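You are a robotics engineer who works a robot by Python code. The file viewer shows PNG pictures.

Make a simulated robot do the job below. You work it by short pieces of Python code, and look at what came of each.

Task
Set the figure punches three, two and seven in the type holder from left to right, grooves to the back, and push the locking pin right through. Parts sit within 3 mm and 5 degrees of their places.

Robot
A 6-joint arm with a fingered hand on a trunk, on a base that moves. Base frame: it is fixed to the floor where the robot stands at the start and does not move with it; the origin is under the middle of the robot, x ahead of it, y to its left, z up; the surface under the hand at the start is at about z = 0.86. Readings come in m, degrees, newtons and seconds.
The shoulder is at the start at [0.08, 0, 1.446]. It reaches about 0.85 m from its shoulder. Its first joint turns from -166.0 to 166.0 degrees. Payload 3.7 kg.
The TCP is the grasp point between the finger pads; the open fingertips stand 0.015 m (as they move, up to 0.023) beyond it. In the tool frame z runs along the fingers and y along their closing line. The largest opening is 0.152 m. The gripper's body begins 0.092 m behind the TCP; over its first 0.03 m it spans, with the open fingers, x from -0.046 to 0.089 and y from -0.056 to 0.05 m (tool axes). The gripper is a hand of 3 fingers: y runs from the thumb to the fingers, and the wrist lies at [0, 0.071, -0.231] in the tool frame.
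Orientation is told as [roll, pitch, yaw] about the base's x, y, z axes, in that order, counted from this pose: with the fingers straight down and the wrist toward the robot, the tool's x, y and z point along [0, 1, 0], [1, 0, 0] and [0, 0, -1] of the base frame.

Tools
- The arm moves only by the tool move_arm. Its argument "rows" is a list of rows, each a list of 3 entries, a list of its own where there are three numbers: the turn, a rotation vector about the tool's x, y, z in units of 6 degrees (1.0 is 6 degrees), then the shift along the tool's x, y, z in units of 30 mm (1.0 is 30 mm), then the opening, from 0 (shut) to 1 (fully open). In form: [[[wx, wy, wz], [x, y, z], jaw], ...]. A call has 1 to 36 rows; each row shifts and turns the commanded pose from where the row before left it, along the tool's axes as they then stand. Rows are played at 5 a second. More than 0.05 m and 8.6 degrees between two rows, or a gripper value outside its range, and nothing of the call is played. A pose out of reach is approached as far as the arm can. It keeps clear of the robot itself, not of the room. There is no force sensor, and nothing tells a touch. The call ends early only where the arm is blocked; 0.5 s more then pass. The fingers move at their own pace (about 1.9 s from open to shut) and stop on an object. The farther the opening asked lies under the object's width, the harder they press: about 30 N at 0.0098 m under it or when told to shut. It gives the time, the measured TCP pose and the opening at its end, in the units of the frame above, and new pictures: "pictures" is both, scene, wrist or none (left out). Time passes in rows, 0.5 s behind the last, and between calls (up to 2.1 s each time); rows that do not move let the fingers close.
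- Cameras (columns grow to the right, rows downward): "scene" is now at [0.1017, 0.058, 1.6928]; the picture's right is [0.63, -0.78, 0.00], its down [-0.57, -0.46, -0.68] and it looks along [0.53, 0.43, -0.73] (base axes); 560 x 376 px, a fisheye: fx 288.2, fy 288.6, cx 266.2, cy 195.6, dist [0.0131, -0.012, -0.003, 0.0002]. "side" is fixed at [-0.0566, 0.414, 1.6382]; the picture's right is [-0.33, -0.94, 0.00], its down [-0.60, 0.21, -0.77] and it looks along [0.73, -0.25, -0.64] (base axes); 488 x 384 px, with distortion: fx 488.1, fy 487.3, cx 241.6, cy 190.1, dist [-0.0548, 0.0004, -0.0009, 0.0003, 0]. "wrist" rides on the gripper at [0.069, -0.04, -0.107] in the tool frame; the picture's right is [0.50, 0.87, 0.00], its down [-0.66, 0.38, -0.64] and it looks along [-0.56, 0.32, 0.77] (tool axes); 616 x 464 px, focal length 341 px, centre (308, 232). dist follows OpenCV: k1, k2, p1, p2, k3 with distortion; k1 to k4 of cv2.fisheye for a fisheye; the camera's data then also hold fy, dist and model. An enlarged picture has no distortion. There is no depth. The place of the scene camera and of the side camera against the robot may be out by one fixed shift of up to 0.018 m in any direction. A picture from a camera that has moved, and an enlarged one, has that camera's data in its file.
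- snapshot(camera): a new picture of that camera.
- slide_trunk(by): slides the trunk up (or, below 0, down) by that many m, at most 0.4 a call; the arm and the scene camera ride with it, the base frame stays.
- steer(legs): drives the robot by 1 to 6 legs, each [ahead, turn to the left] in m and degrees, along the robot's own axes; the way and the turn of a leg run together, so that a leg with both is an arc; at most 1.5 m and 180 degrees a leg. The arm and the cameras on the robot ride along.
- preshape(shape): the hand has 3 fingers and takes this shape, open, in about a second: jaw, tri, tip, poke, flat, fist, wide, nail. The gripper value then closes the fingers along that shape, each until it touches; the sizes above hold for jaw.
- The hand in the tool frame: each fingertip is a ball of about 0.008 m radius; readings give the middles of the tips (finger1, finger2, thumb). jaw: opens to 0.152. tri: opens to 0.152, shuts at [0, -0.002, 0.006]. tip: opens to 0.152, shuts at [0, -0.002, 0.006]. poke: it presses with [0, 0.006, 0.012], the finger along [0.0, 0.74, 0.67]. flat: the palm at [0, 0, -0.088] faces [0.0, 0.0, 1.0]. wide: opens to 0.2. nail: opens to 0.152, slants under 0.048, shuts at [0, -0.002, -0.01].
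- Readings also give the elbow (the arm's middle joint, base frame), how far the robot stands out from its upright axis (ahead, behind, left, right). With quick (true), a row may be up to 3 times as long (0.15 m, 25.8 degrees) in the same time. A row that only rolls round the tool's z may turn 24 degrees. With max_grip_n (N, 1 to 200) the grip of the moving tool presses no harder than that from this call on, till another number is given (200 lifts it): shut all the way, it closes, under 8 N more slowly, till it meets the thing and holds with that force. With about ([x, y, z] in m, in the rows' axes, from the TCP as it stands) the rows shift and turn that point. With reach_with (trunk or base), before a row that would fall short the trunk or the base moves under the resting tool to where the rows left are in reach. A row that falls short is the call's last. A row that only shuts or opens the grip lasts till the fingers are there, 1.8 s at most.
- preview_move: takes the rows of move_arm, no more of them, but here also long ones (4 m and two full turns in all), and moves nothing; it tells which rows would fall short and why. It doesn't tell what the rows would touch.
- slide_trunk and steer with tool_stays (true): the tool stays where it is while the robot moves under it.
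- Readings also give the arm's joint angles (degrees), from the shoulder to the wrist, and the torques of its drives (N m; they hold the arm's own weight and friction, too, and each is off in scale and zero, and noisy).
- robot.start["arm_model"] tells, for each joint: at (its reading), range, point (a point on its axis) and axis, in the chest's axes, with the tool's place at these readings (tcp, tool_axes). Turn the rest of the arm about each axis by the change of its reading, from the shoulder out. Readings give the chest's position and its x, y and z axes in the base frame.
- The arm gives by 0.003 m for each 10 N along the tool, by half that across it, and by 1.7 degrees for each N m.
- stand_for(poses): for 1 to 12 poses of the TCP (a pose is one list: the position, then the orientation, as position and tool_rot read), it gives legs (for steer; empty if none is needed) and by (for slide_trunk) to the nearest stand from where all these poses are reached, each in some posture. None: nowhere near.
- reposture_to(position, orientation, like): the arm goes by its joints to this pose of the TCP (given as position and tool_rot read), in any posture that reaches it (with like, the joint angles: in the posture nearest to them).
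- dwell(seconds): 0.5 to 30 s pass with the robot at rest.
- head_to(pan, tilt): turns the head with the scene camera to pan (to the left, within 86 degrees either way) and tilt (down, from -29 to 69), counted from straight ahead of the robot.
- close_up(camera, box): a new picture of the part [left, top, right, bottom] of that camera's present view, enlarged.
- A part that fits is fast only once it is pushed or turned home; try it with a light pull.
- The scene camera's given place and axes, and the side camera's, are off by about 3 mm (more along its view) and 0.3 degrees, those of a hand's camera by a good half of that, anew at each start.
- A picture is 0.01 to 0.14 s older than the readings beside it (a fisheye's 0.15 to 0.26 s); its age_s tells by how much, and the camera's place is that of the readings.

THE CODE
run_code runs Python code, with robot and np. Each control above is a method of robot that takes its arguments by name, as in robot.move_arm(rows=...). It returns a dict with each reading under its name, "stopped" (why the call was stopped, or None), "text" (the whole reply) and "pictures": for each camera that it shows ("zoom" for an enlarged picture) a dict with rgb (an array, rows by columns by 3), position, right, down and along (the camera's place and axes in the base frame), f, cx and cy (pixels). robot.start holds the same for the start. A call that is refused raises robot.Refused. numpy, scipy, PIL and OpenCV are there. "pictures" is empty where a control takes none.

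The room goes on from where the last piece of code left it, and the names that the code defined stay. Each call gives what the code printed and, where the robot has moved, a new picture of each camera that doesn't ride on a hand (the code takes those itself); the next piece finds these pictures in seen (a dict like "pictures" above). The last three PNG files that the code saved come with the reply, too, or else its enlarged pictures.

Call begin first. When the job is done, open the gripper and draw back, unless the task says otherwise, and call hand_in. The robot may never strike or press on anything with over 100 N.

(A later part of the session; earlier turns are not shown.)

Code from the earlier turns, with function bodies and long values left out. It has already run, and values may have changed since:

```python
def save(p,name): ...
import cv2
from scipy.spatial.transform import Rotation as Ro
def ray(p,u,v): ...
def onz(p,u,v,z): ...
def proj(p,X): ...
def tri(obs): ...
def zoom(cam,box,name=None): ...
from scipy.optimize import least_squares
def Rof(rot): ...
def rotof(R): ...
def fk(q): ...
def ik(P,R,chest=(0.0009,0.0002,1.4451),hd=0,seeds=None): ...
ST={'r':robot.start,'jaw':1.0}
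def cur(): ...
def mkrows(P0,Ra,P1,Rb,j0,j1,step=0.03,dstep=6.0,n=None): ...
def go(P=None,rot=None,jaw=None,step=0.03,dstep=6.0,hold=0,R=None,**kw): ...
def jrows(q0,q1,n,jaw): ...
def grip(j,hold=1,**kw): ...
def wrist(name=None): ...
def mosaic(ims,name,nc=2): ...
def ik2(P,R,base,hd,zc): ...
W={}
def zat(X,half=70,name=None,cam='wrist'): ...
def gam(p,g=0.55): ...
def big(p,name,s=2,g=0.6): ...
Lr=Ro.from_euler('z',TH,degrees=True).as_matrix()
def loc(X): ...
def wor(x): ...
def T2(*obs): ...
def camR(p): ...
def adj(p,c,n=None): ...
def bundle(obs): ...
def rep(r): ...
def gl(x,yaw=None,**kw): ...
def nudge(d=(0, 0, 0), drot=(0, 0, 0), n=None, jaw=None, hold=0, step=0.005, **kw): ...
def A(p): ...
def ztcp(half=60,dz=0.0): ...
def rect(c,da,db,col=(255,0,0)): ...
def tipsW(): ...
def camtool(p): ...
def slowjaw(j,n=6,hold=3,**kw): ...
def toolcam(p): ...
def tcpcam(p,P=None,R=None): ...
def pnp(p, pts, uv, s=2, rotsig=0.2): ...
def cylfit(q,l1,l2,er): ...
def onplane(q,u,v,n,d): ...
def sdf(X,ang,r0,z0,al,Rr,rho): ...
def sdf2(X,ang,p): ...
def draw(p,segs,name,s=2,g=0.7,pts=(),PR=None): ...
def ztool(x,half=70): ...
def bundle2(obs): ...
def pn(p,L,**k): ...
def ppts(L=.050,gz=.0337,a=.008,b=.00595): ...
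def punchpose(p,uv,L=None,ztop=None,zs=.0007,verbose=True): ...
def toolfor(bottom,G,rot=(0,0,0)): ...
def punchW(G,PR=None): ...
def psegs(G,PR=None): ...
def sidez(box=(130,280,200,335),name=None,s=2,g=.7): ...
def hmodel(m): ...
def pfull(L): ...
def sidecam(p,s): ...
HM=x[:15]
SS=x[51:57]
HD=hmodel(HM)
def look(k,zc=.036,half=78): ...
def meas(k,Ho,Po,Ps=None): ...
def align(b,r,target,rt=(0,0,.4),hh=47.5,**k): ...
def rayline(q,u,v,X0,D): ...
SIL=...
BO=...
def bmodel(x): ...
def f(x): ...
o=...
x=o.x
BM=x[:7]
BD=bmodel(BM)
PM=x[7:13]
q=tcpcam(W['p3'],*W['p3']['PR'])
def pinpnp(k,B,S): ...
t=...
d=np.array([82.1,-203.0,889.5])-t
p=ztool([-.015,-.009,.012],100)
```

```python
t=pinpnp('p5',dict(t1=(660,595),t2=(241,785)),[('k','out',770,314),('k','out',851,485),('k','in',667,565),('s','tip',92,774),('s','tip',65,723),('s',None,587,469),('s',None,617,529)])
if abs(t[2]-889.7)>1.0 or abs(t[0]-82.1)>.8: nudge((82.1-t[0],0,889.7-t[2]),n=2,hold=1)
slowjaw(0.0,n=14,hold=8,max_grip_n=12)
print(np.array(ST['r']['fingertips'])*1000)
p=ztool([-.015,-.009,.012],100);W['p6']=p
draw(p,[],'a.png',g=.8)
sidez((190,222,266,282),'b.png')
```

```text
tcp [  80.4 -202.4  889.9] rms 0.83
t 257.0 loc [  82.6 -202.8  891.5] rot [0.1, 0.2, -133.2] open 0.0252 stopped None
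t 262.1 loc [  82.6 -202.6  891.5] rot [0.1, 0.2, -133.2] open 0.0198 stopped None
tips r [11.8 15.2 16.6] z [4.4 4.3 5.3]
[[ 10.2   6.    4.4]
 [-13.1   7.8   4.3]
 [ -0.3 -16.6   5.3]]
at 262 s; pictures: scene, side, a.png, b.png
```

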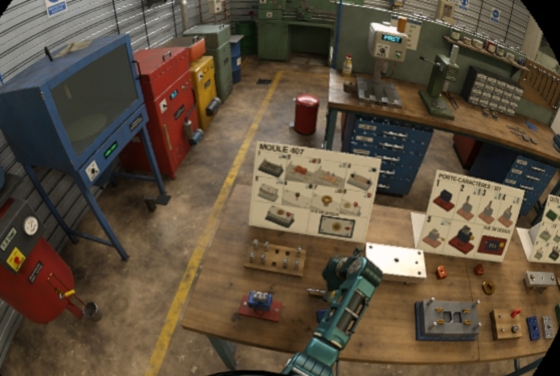

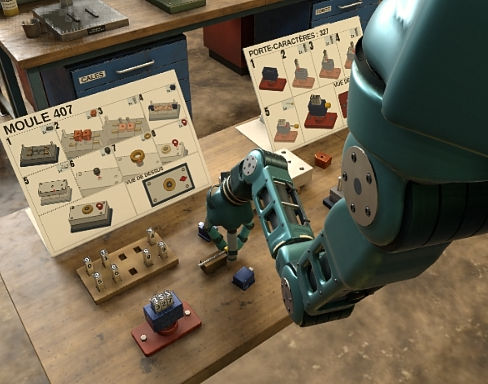

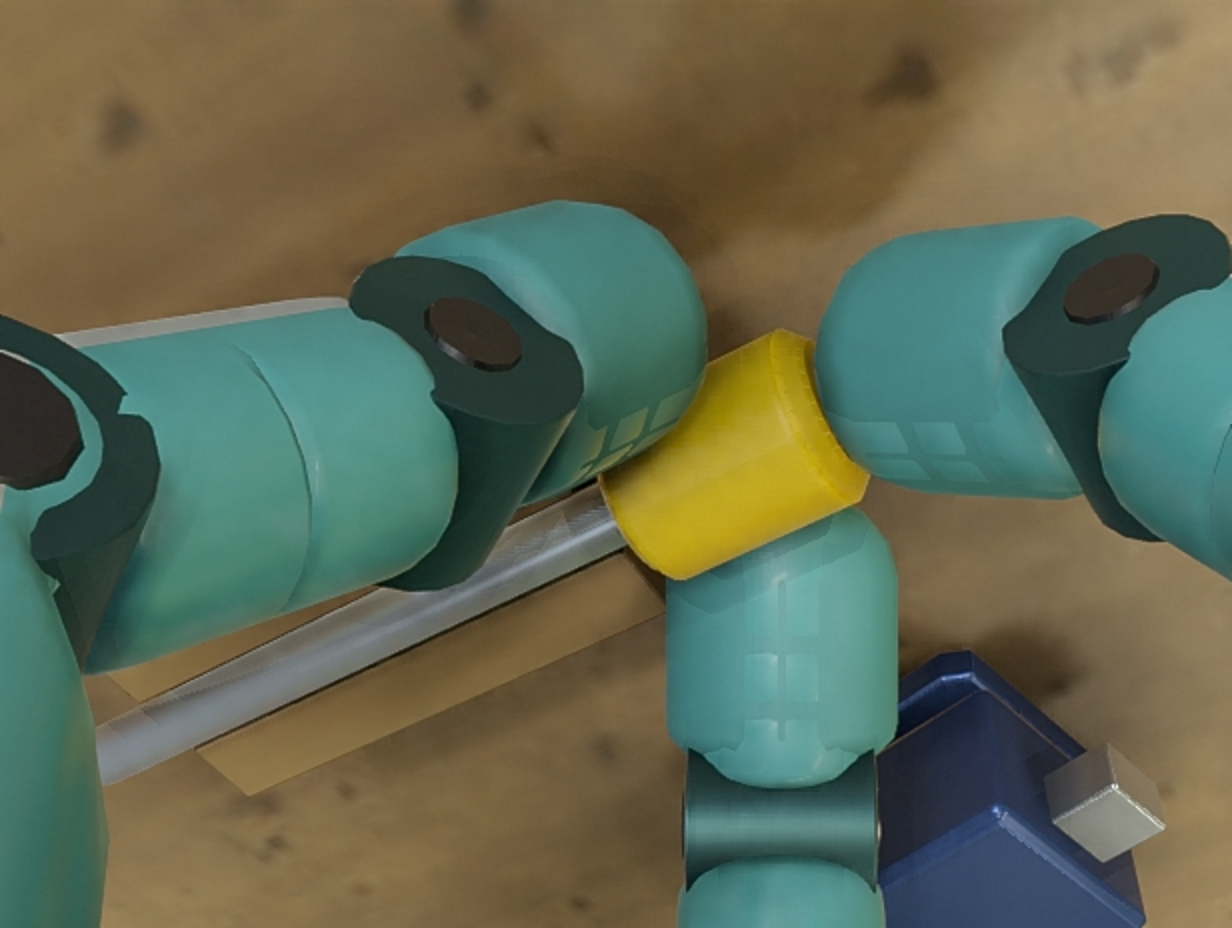

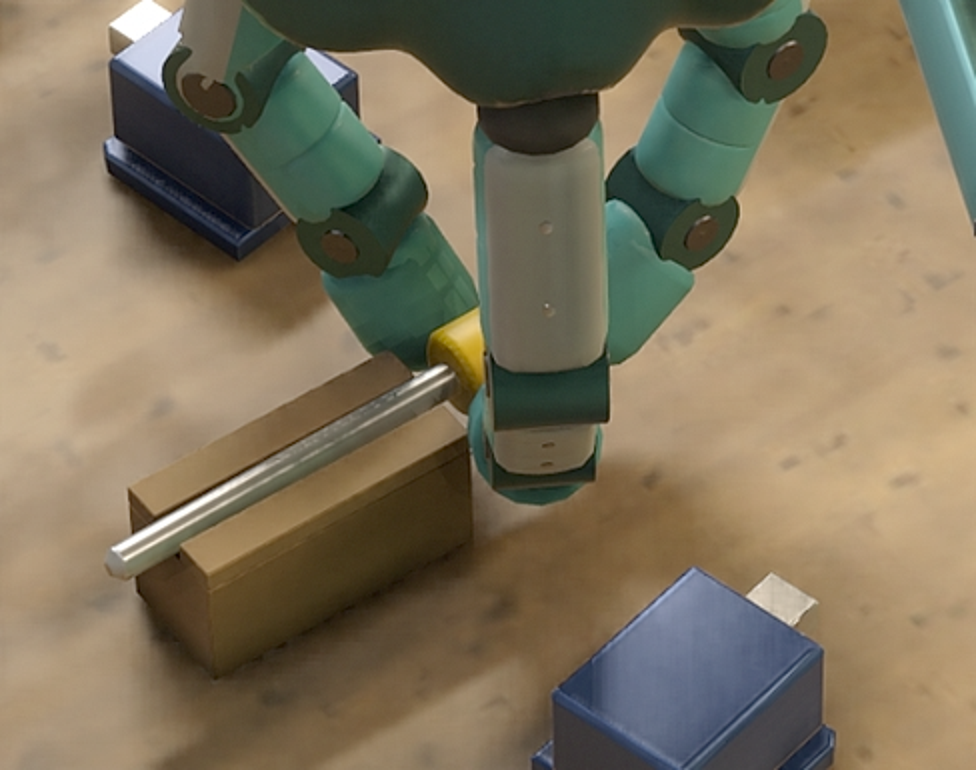

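```python
nudge((0,0,6),step=.0015,hold=4)
print(np.array(ST['r']['fingertips'])*1000)
p=ztool([-.015,-.009,.012],100);W['p7']=p
draw(p,[],'a.png',g=.8)
sidez((190,222,266,282),'b.png')
```

```text
t 264.2 loc [  84.1 -203.8  896. ] rot [0.1, 0.2, -133.2] open 0.0192 stopped None
[[ 10.2   6.    4.4]
 [-13.1   7.8   4.3]
 [ -0.9 -16.3   5.2]]
at 264 s; pictures: scene, side, a.png, b.png
```

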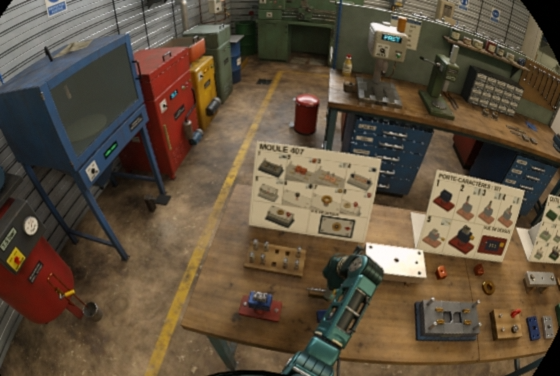

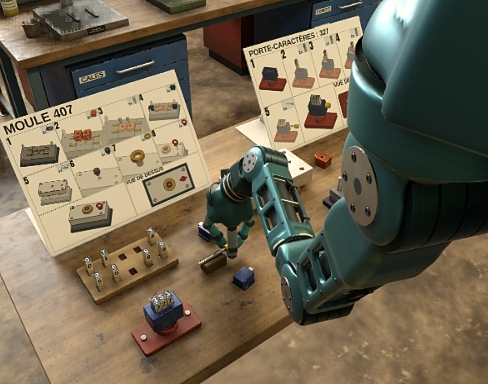

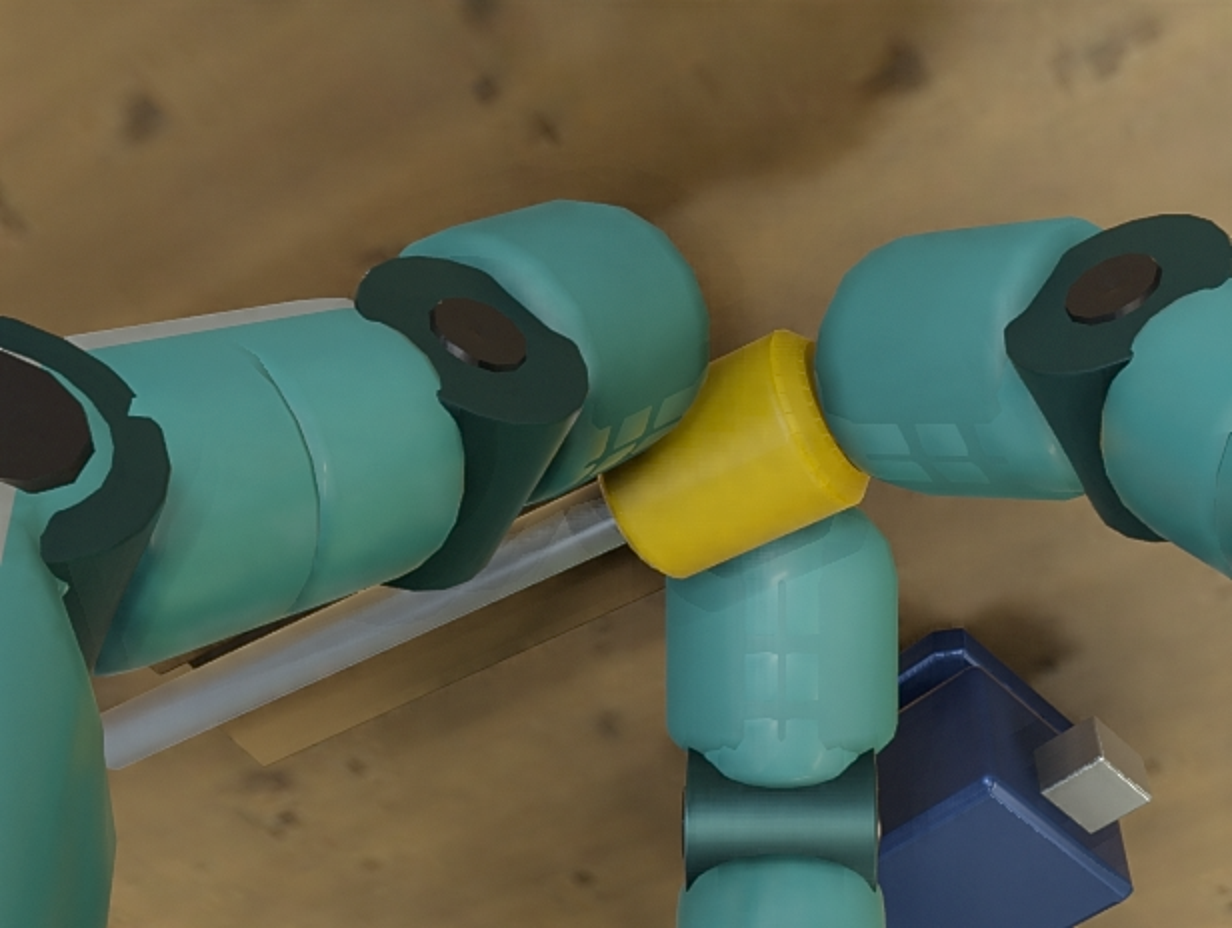

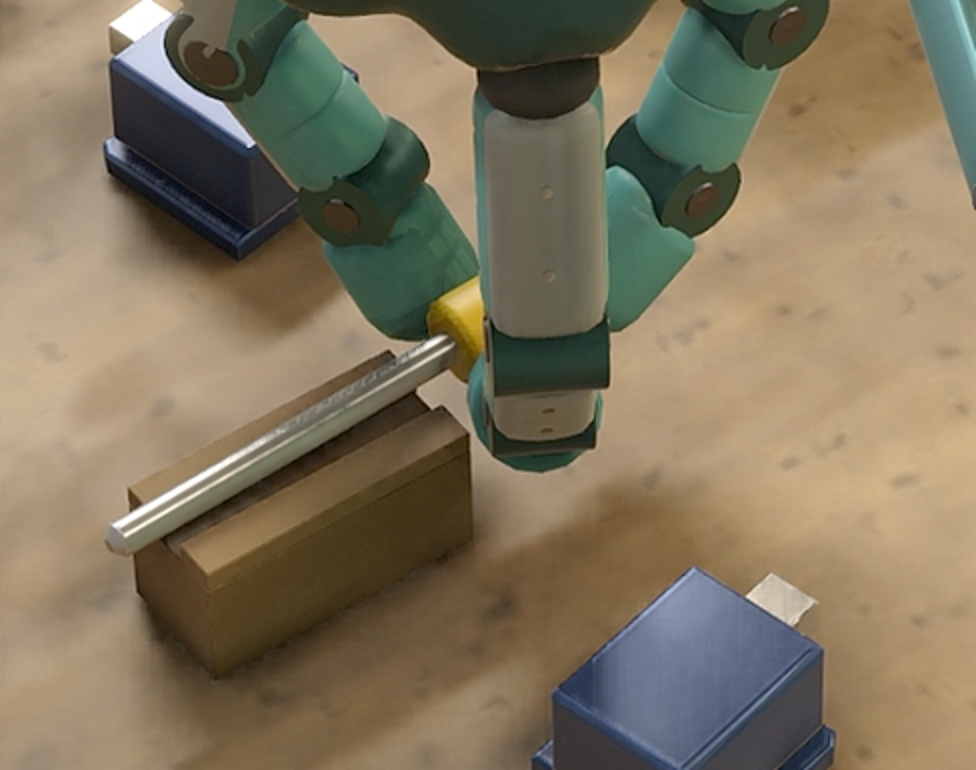

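```python
rep(robot.dwell(seconds=3))
p=ztool([-.015,-.009,.012],100);i1=gam(p,.8)
nudge((0,0,36),step=.004)
gl([.0094,-.135,.932],step=.008,hold=1)
gl([.0094,-.123,.930],step=.004,hold=3)
p=ztool([-.015,-.009,.012],100)
mosaic([gam(W['p7'],.8),i1,gam(p,.8)],'c.png')
def lookp(k,SBp=(140,262,230,333)):
    p=zoom('wrist',[100,165,340,345]);p['PR']=cur();W[k]=p;draw(p,[],'a.png',g=.6)
    W[k+'s']=sidez(SBp,'b.png',s=3)
lookp('u1')
```

```text
t 267.2 loc [  84.1 -203.8  896. ] rot [0.1, 0.2, -133.2] open 0.0201 stopped None
t 269.5 loc [  84.7 -202.6  931.5] rot [0.1, 0.2, -133.2] open 0.0207 stopped None
t 272.8 loc [   8.7 -134.9  932.6] rot [-0.2, -0.5, -133.4] open 0.0202 stopped None
t 274.7 loc [   9.2 -124.1  930.4] rot [0.0, 0.1, -133.5] open 0.0202 stopped None
at 275 s; pictures: scene, side, c.png, a.png, b.png
```

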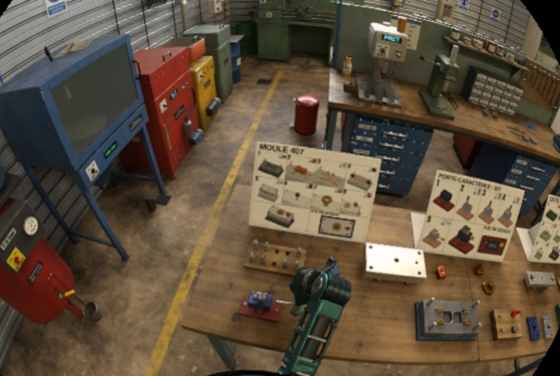

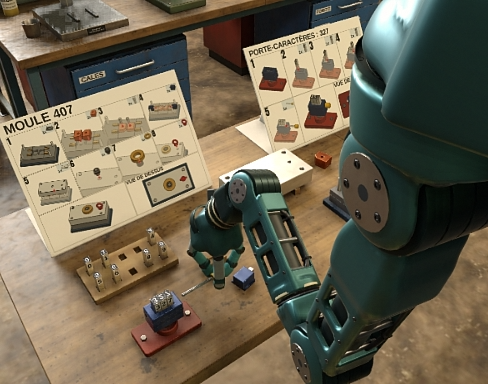

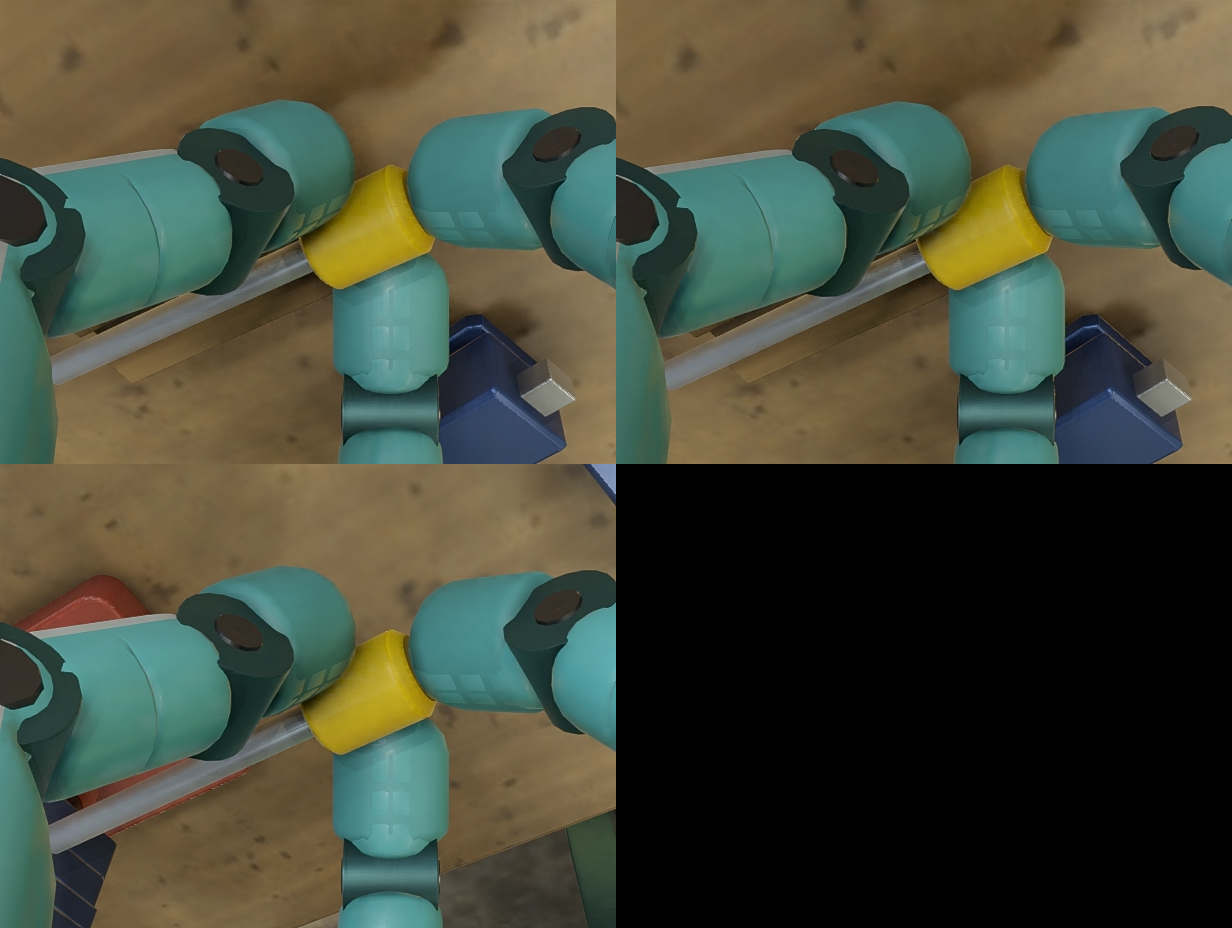

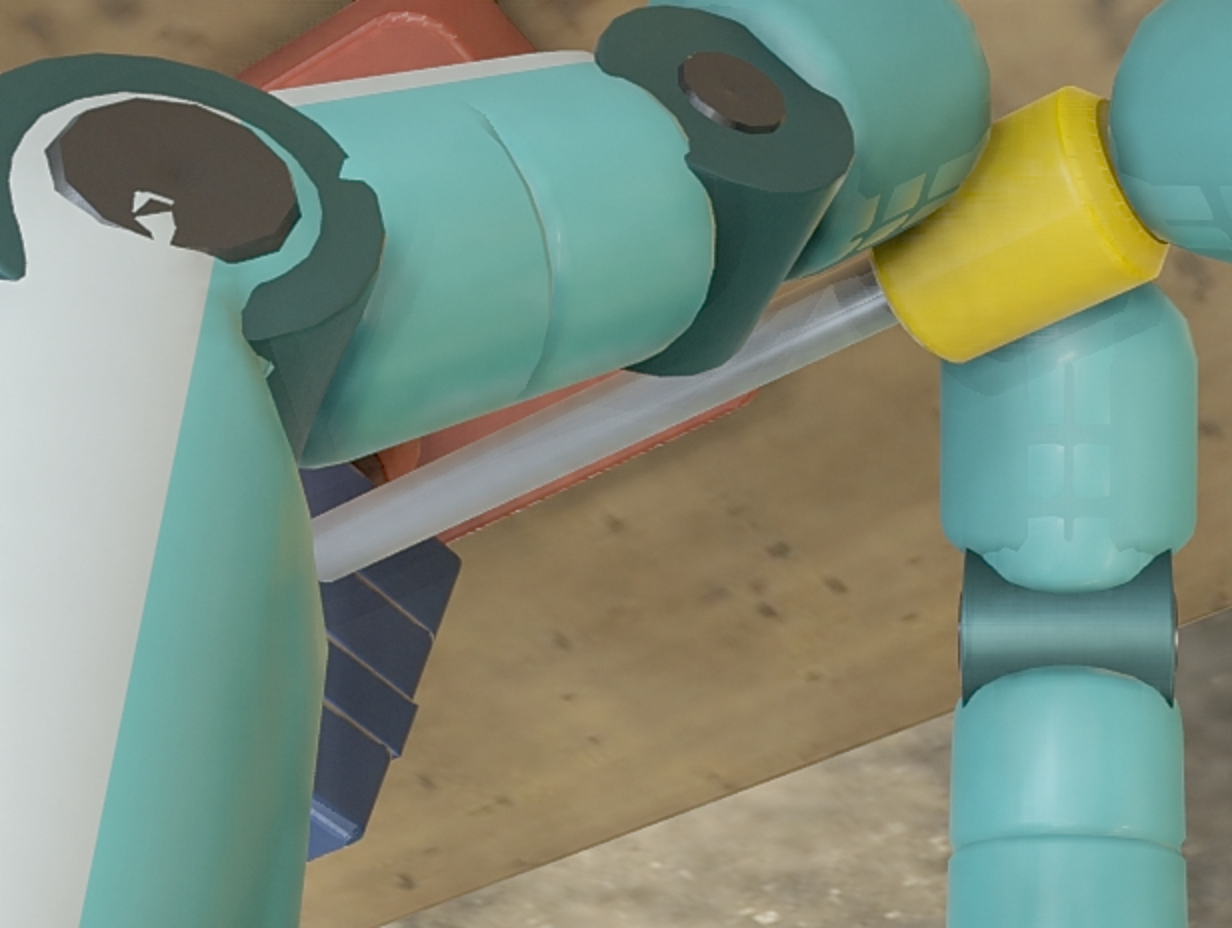

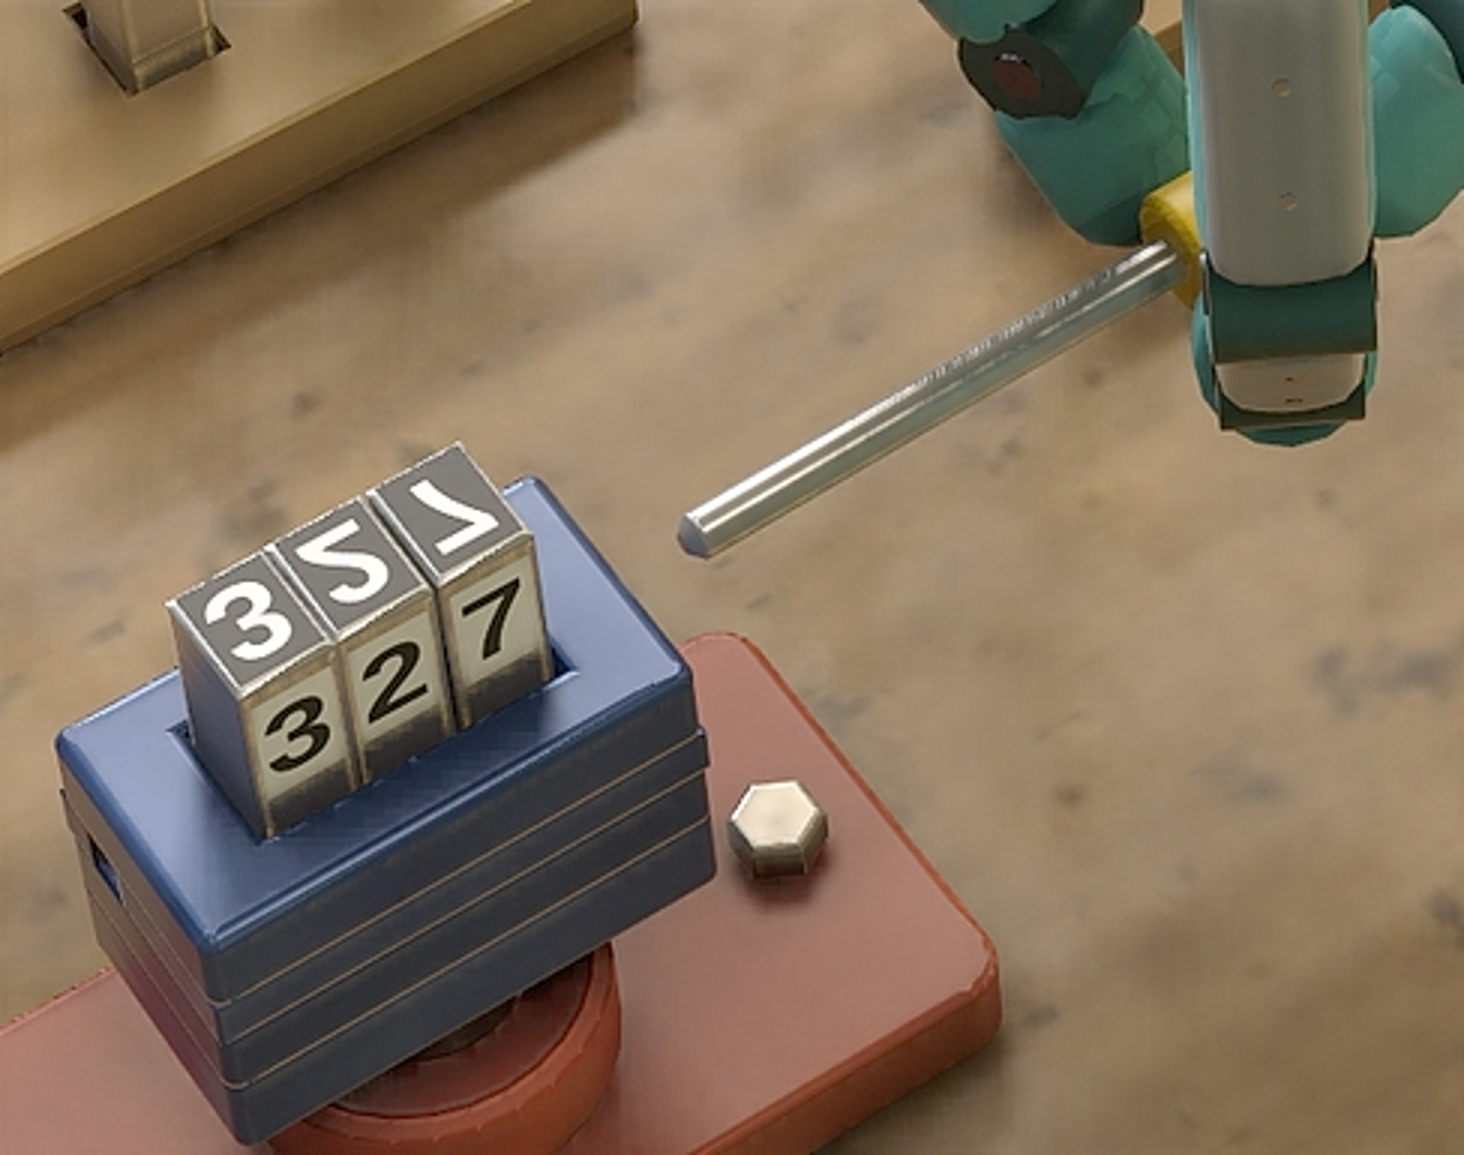

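```python
Pt,Rt=pnp(W['e1'],[HD[k] for k in ['T0','B0','B1','T1','H3','H1']],[(583,213),(608,150),(962,484),(942,551),(72,683),(706,652)]) if False else (None,None)
def pnpk(k,D):
    P,R=W[k]['PR']
    def f(x):
        q=tcpcam(W[k],P+x[:3],Ro.from_rotvec(x[3:]).as_matrix()@R)
        return np.r_[(proj(q,wor([HD[a] for a in D]))-np.array(list(D.values()))/2).ravel(),x[:3]/.001,x[3:]/.002]
    o=least_squares(f,np.zeros(6),x_scale=1e-3);print('rms',np.sqrt(np.mean(o.fun**2)).round(2),(o.x[:3]@Lr*1000).round(1));return tcpcam(W[k],P+o.x[:3],Ro.from_rotvec(o.x[3:]).as_matrix()@R)
q=pnpk('e1',dict(T0=(583,213),B0=(608,150),B1=(962,484),T1=(942,551),H3=(72,683),H1=(706,652)))
AXD=Lr@Ro.from_euler('z',HM[3]).as_matrix()[:,1]
hc=np.array([loc(onplane(q,u/2,v/2,AXD,AXD@wor(HD['T0']))) for u,v in [(668,206),(762,294),(738,356),(641,266),(583,213),(608,150),(962,484),(942,551)]])*1000
print(hc.round(2),hc[:4].mean(0),[(HD[k]*1000).round(2) for k in ['T0','B0','B1','T1']])
def pinfit(k,Hw,Sw,Hs,Ss):
    P,R=W[k]['PR'];ax=dict(tip=0,out=PM[5]-PM[3]);ax['in']=PM[4]-PM[3]
    def f(x):
        q=tcpcam(W[k],P+x[:3],Ro.from_rotvec(x[3:6]).as_matrix()@R);qs=sidecam(W[k+'s'],SS);qs['cx']+=x[11]*1000;qs['cy']+=x[12]*1000
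        X0=wor(x[6:9]);Dd=Lr@np.array([x[9],1,x[10]]);Dd/=np.linalg.norm(Dd)
        e=list((proj(q,wor([HD[a] for a in Hw]))-np.array(list(Hw.values()))/2).ravel()) if Hw else []
        e+=list((proj(qs,wor([HD[a] for a in Hs]))-np.array(list(Hs.values()))/3).ravel()/.7)
        for qq,S,sc in ((q,Sw,1),(qs,Ss,2/3)):
            for c,end,u,v in S:
                dist,s=rayline(qq,u*sc,v*sc,X0,Dd);e.append((dist-(PM[1] if c=='s' else PM[2]))/.00015)
                if end: e.append((s-ax[end])/.0005)
        return np.r_[e,x[:3]/.0008,x[3:6]/.002]
    o=least_squares(f,np.r_[np.zeros(6),loc(P)+[0,.081,-.007],0,0,0,0],x_scale=1e-3);x=o.x
    print('tcp',(loc(P+x[:3])*1000).round(1),'tip(cyl end)',(x[6:9]*1000).round(2),'slope back/up deg',np.degrees(x[9:11]).round(2),'rms',np.sqrt(np.mean(o.fun**2)).round(2),'side off',(x[11:]*1000).round(1))
    return loc(P+x[:3])*1000,x[6:9]*1000,x[9:11]
HSs=dict(T1=(703,729),B1=(709,763),H1=(579,672),H3=(166,729),H2=(260,843),T3=(60,791))
tc,tip,sl=pinfit('u1',dict(B1=(417,706),T1=(400,757)),[('s',None,312,519),('s',None,620,373),('s','tip',332,582),('s',None,896,323),('k','out',1068,86),('k','out',1157,276),('k','in',958,363)],
 HSs,[('s','tip',686,513),('s',None,1163,239),('s','tip',708,557),('s',None,1184,280)])
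```

```text
rms 0.85 [-1.3 -1.   0.2]
[[ 13.36 -30.33 919.91]
 [  4.25 -30.39 919.83]
 [  4.26 -30.39 926.12]
 [ 13.38 -30.33 926.07]
 [ 18.55 -30.29 926.1 ]
 [ 18.9  -30.29 919.97]
 [-17.16 -30.54 919.88]
 [-16.99 -30.54 926.69]] [  8.8154 -30.3609 922.9841] [array([ 18.66, -30.29, 926.38]), array([ 18.66, -30.29, 919.93]), array([-17.15, -30.54, 919.93]), array([-17.15, -30.54, 926.38])]
tcp [   8.9 -124.5  930. ] tip(cyl end) [  8.24 -44.09 924.76] slope back/up deg [-0.78 -1.31] rms 0.94 side off [0.  0.3]
at 275 s; pictures: none, as the robot has not moved
```

```python
def holeat(b): return np.array([8.82-.007*(b+30.4),b,923.1])
def pinalign(tc,tip,sl,b,**k):
    dr=np.array([-sl[1],0,sl[0]+.007]);d=holeat(b)-tip+np.cross(dr,tc-tip);print('move',d.round(2),np.degrees(dr).round(2))
    return nudge(d,np.degrees(dr),**k)
pinalign(tc,tip,sl,-35.5,n=5,hold=3)
lookp('u2')
```

```text
move [ 0.08  8.46 -3.5 ] [ 1.31  0.   -0.38]
t 276.8 loc [   9.7 -116.1  926.6] rot [-1.2, 1.0, -134.1] open 0.0207 stopped None
at 277 s; pictures: scene, side, a.png, b.png
```

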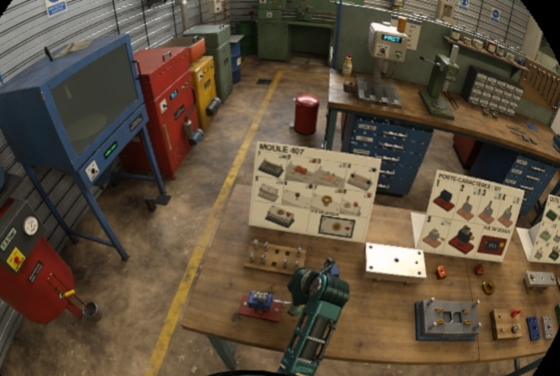

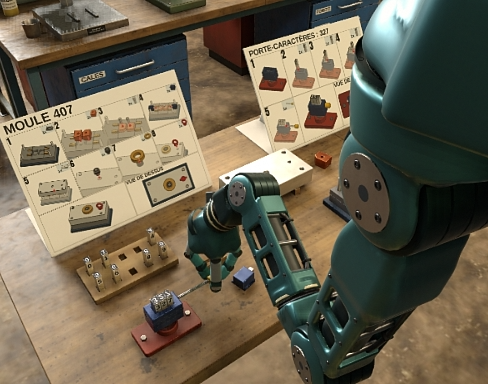

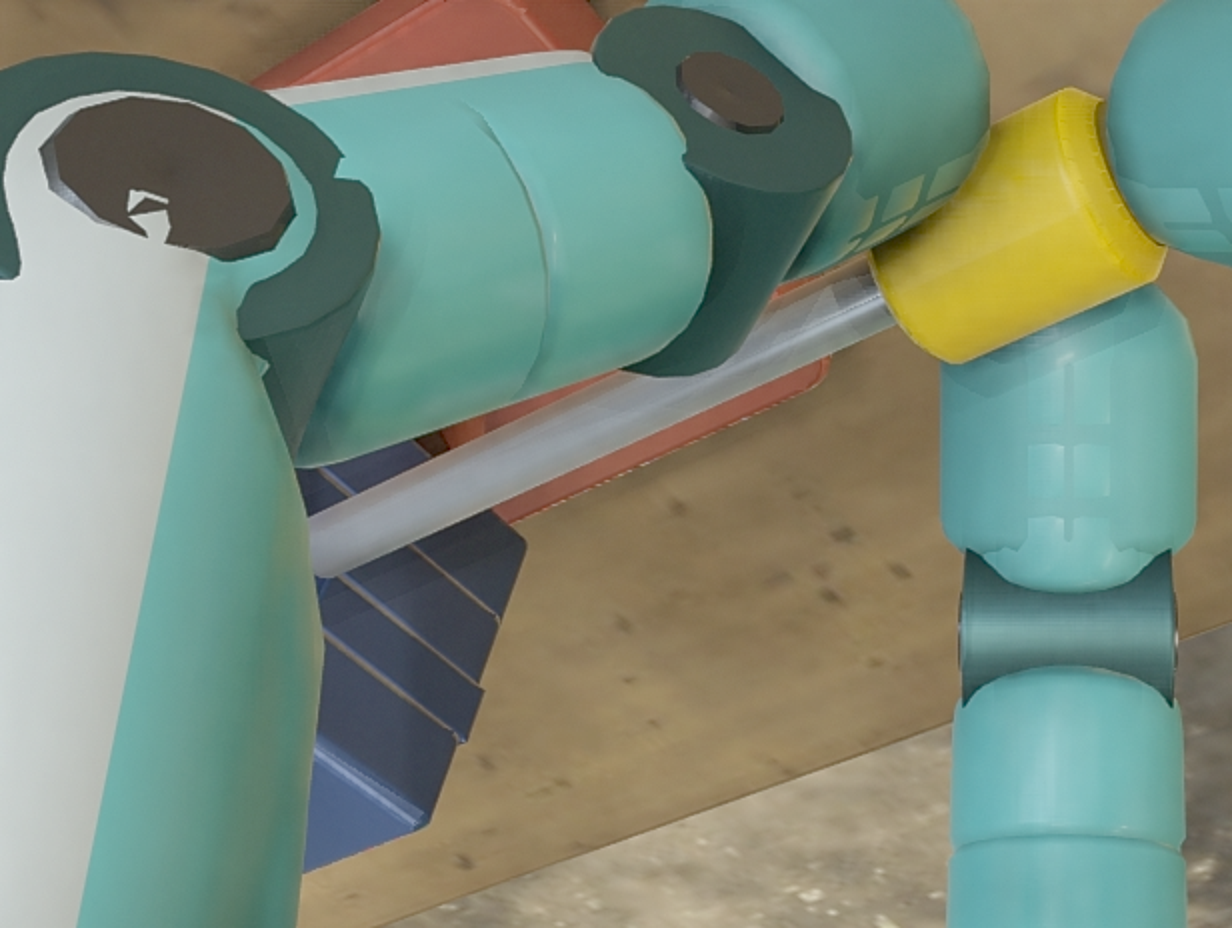

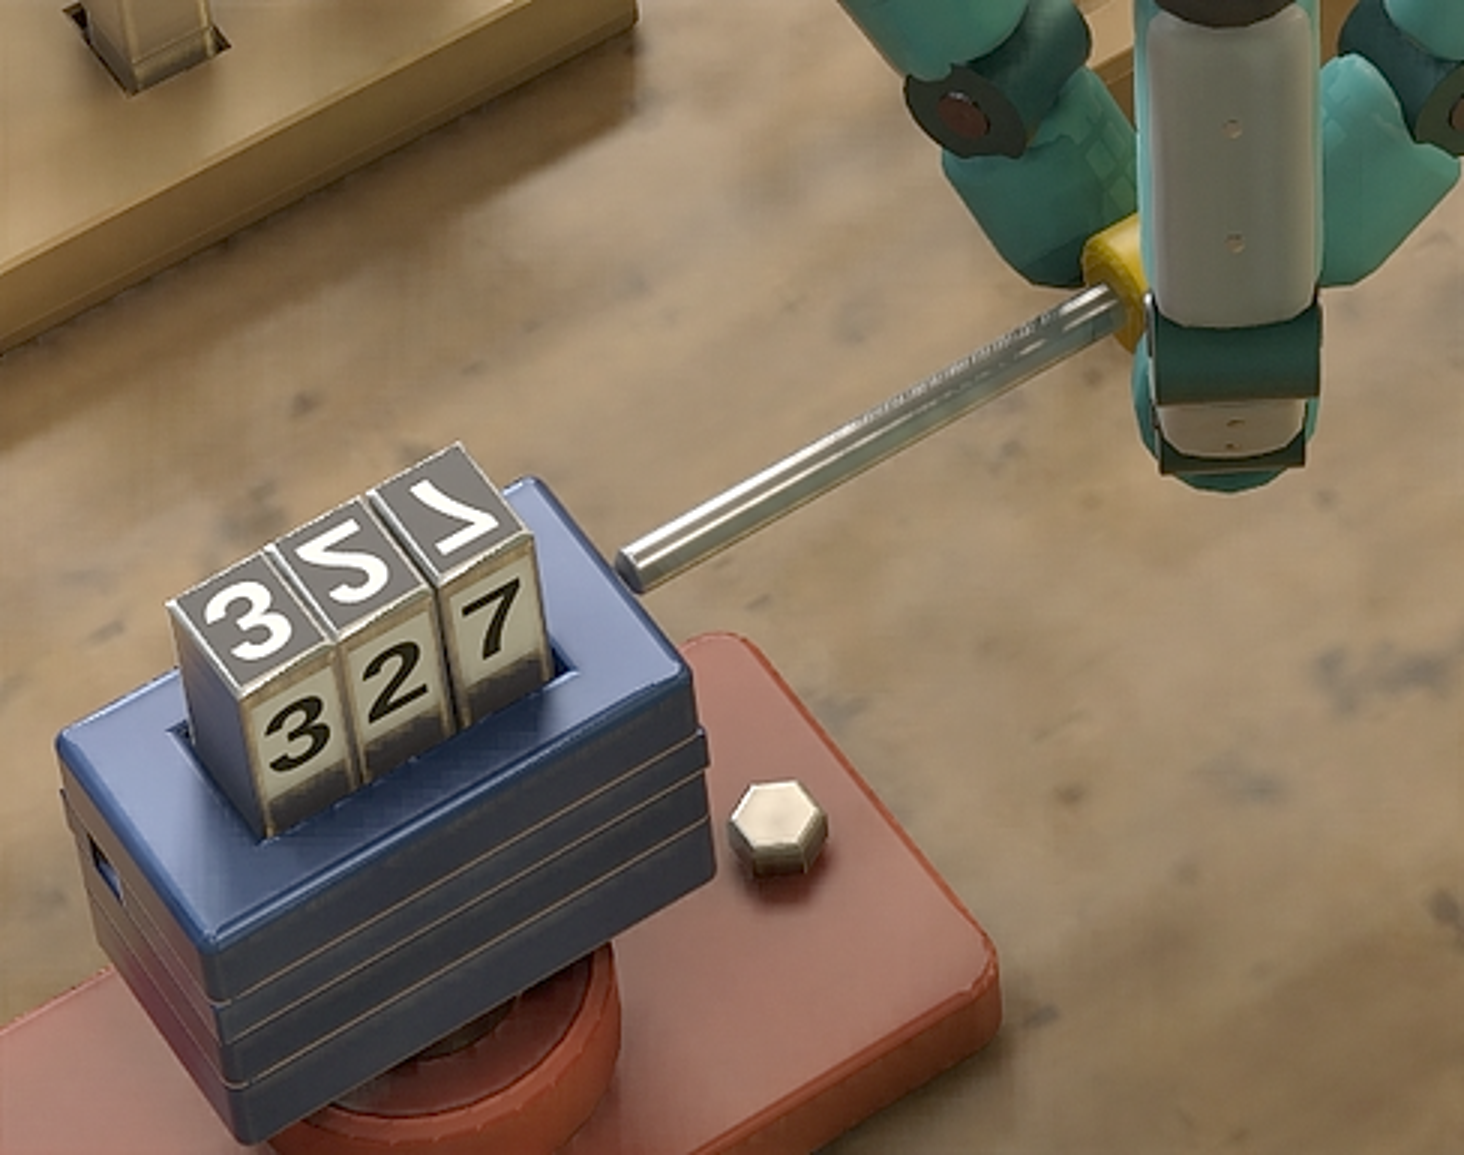

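```python
tc,tip,sl=pinfit('u2',dict(B1=(485,691),T1=(467,743)),[('s',None,308,517),('s',None,618,372),('s','tip',329,578),('s',None,895,323),('k','out',1066,87),('k','out',1156,277),('k','in',957,364)],
 HSs,[('s','tip',622,548),('s',None,1105,282),('s','tip',645,592),('s',None,1126,324)])
print(holeat(tip[1])-tip)
```

```text
tcp [   8.9 -116.3  926.9] tip(cyl end) [  9.25 -35.78 923.38] slope back/up deg [-0.19 -0.35] rms 0.95 side off [0.1 0.3]
[-0.3935  0.     -0.2827]
at 277 s; pictures: none, as the robot has not moved
```

```python
nudge((-.45,3,-.3),n=2); nudge((0,9,0),step=.0015,hold=2)
print(np.array(ST['r']['fingertips'])*1000)
lookp('u3')
```

```text
t 277.7 loc [   8.3 -111.3  927. ] rot [-1.2, 1.0, -134.1] open 0.0205 stopped None
t 279.8 loc [  10.3 -103.4  926.9] rot [-1.2, 1.0, -134.1] open 0.0205 stopped None
[[ 11.8   6.1   3.2]
 [-13.1   7.8   4.3]
 [ -0.9 -16.3   5.2]]
at 280 s; pictures: scene, side, a.png, b.png
```

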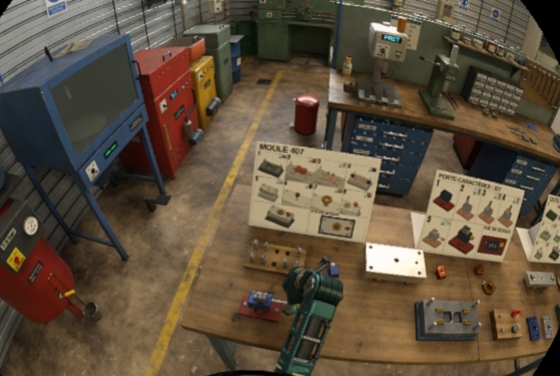

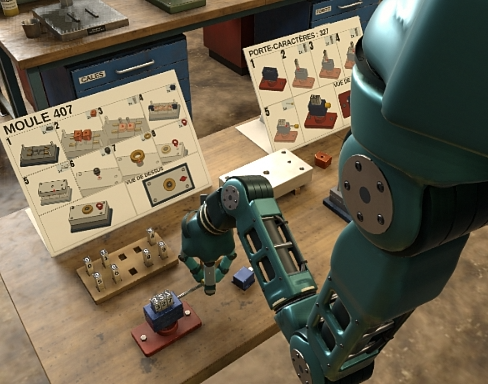

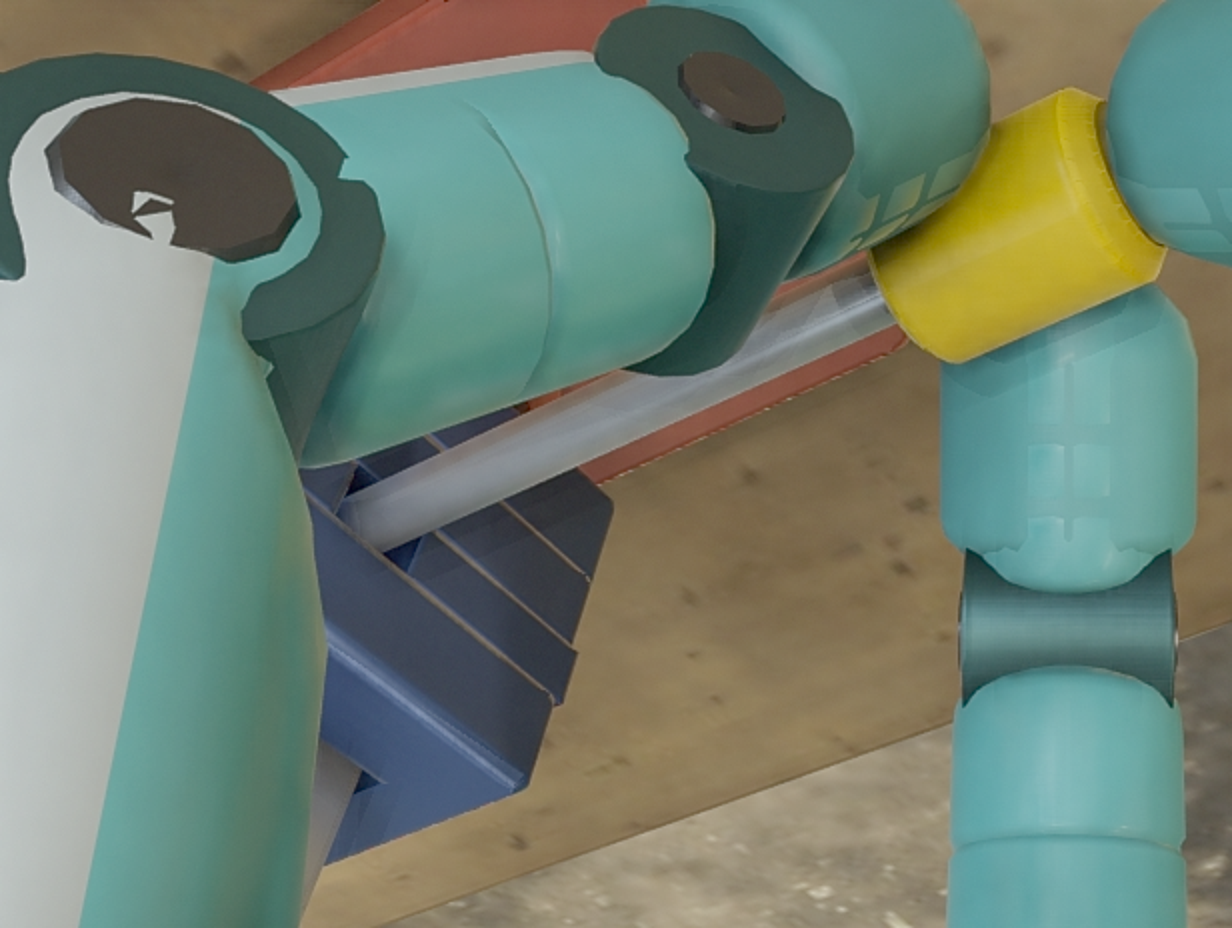

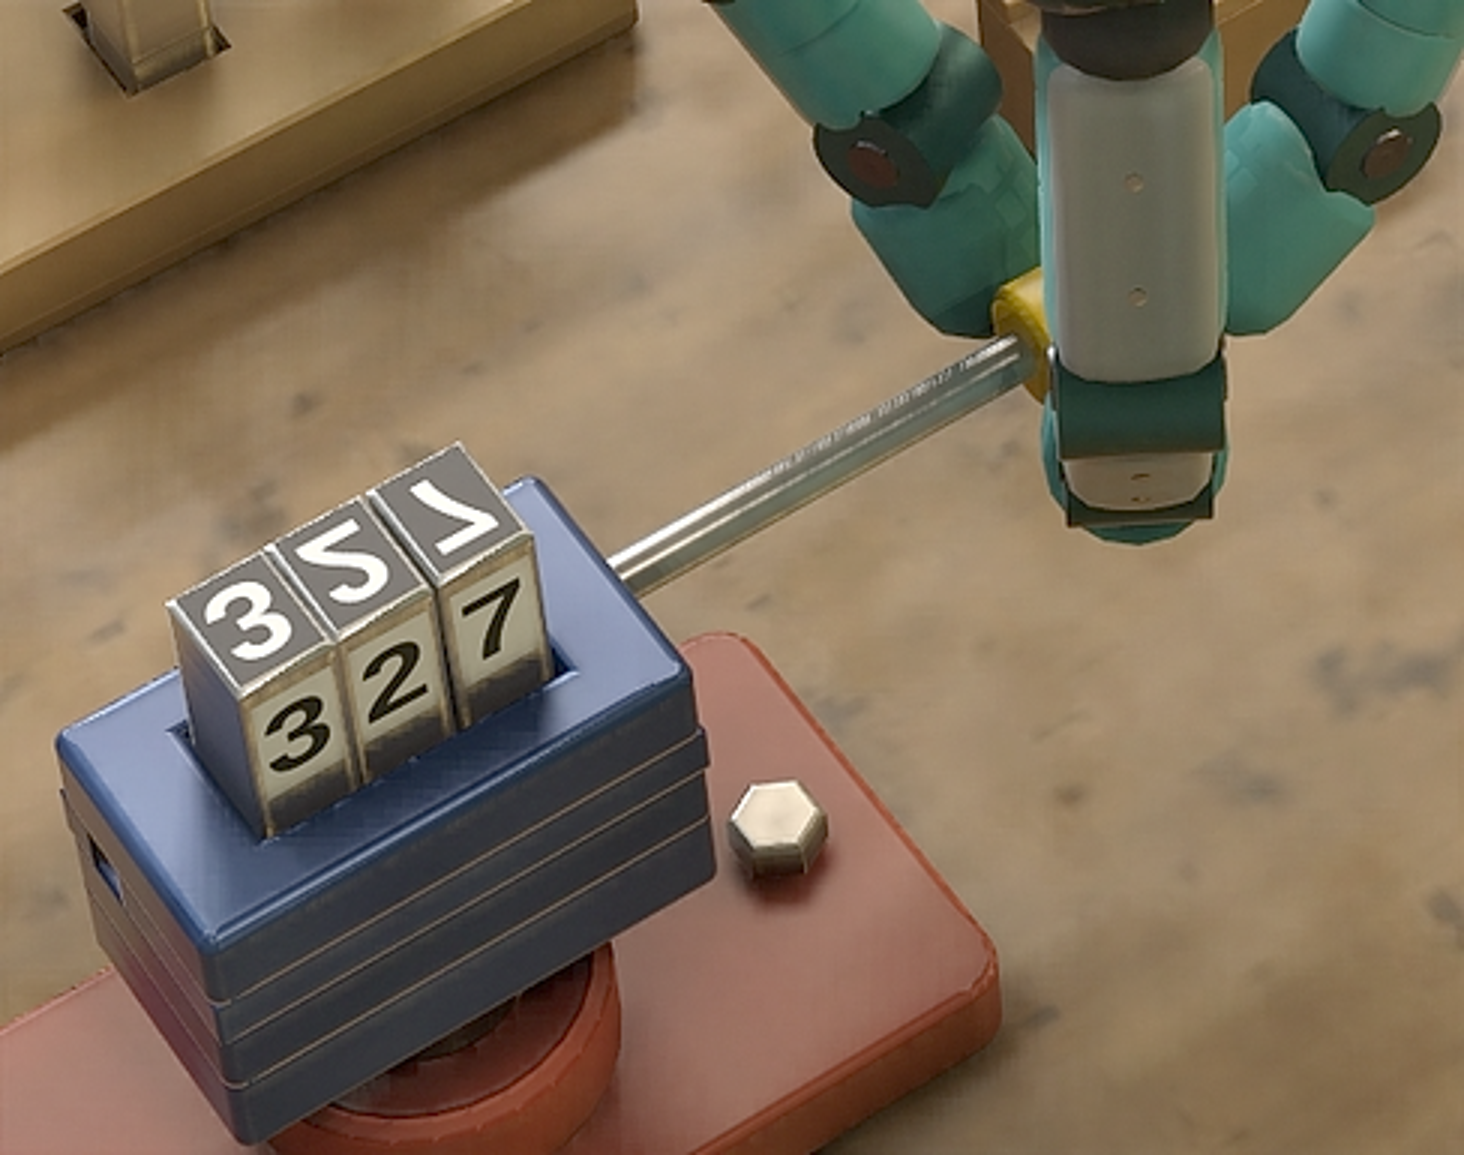

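```python
def ycen(p):
    h=cv2.cvtColor(np.ascontiguousarray(p['rgb']),cv2.COLOR_RGB2HSV);m=(h[...,0]>19)&(h[...,0]<33)&(h[...,1]>190)&(h[...,2]>90)
    v,u=np.nonzero(m);return np.array([u.mean(),v.mean()]),m.sum()
c0,n0=ycen(W['u3']);print(c0,n0)
for i in range(5):
    nudge((-.1,8.8,-.05),step=.0015,hold=1)
    p=zoom('wrist',[100,165,340,345]);c,n=ycen(p);print((c-c0).round(1),n,np.array(ST['r']['fingertips']).ravel()*1000,ST['r']['joint torques'])
    if np.linalg.norm(c-c0)>7 or ST['r']['stopped']: break
lookp('u4')
```

```text
[512.1309 119.2114] 9938
t 281.7 loc [  8.5 -94.6 926.8] rot [-1.2, 1.0, -134.1] open 0.0204 stopped None
[-0.7 -0.3] 10063 [ 11.8   6.1   3.2 -13.1   7.8   4.3  -0.9 -16.3   5.2] [0.75, 7.58, -0.85, 5.39, 0.34, 0.25, 0.19]
t 283.6 loc [  9.6 -85.7 926.7] rot [-1.2, 1.0, -134.1] open 0.0205 stopped None
[-0.8 -0.2] 10081 [ 11.8   6.1   3.2 -13.1   7.8   4.3  -0.9 -16.3   5.2] [0.58, 7.95, -0.81, 5.4, 0.31, 0.34, 0.24]
t 285.5 loc [  7.7 -76.4 927. ] rot [-1.2, 1.0, -134.1] open 0.0205 stopped None
[-0.5  0.2] 9949 [ 11.8   6.1   3.2 -13.1   7.8   4.3  -0.9 -16.3   5.2] [0.63, 7.35, -0.8, 5.26, 0.38, 0.28, 0.25]
t 287.4 loc [  8.4 -68.  928. ] rot [-1.2, 1.0, -134.1] open 0.0202 stopped None
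[ 0.3 -0.6] 9803 [  9.5   6.    3.  -13.1   7.8   4.3  -0.9 -16.3   5.2] [-0.34, 7.65, -0.82, 5.64, 0.98, 0.22, 0.5]
t 289.3 loc [  7.8 -60.8 928.3] rot [-1.3, 1.0, -133.6] open 0.0202 stopped None
[-0.6 -1.6] 9901 [  9.5   6.    3.  -13.    7.2   5.1  -0.9 -16.3   5.2] [-0.58, 7.89, -0.76, 5.69, 0.92, 0.2, 0.49]
at 289 s; pictures: scene, side, a.png, b.png
```

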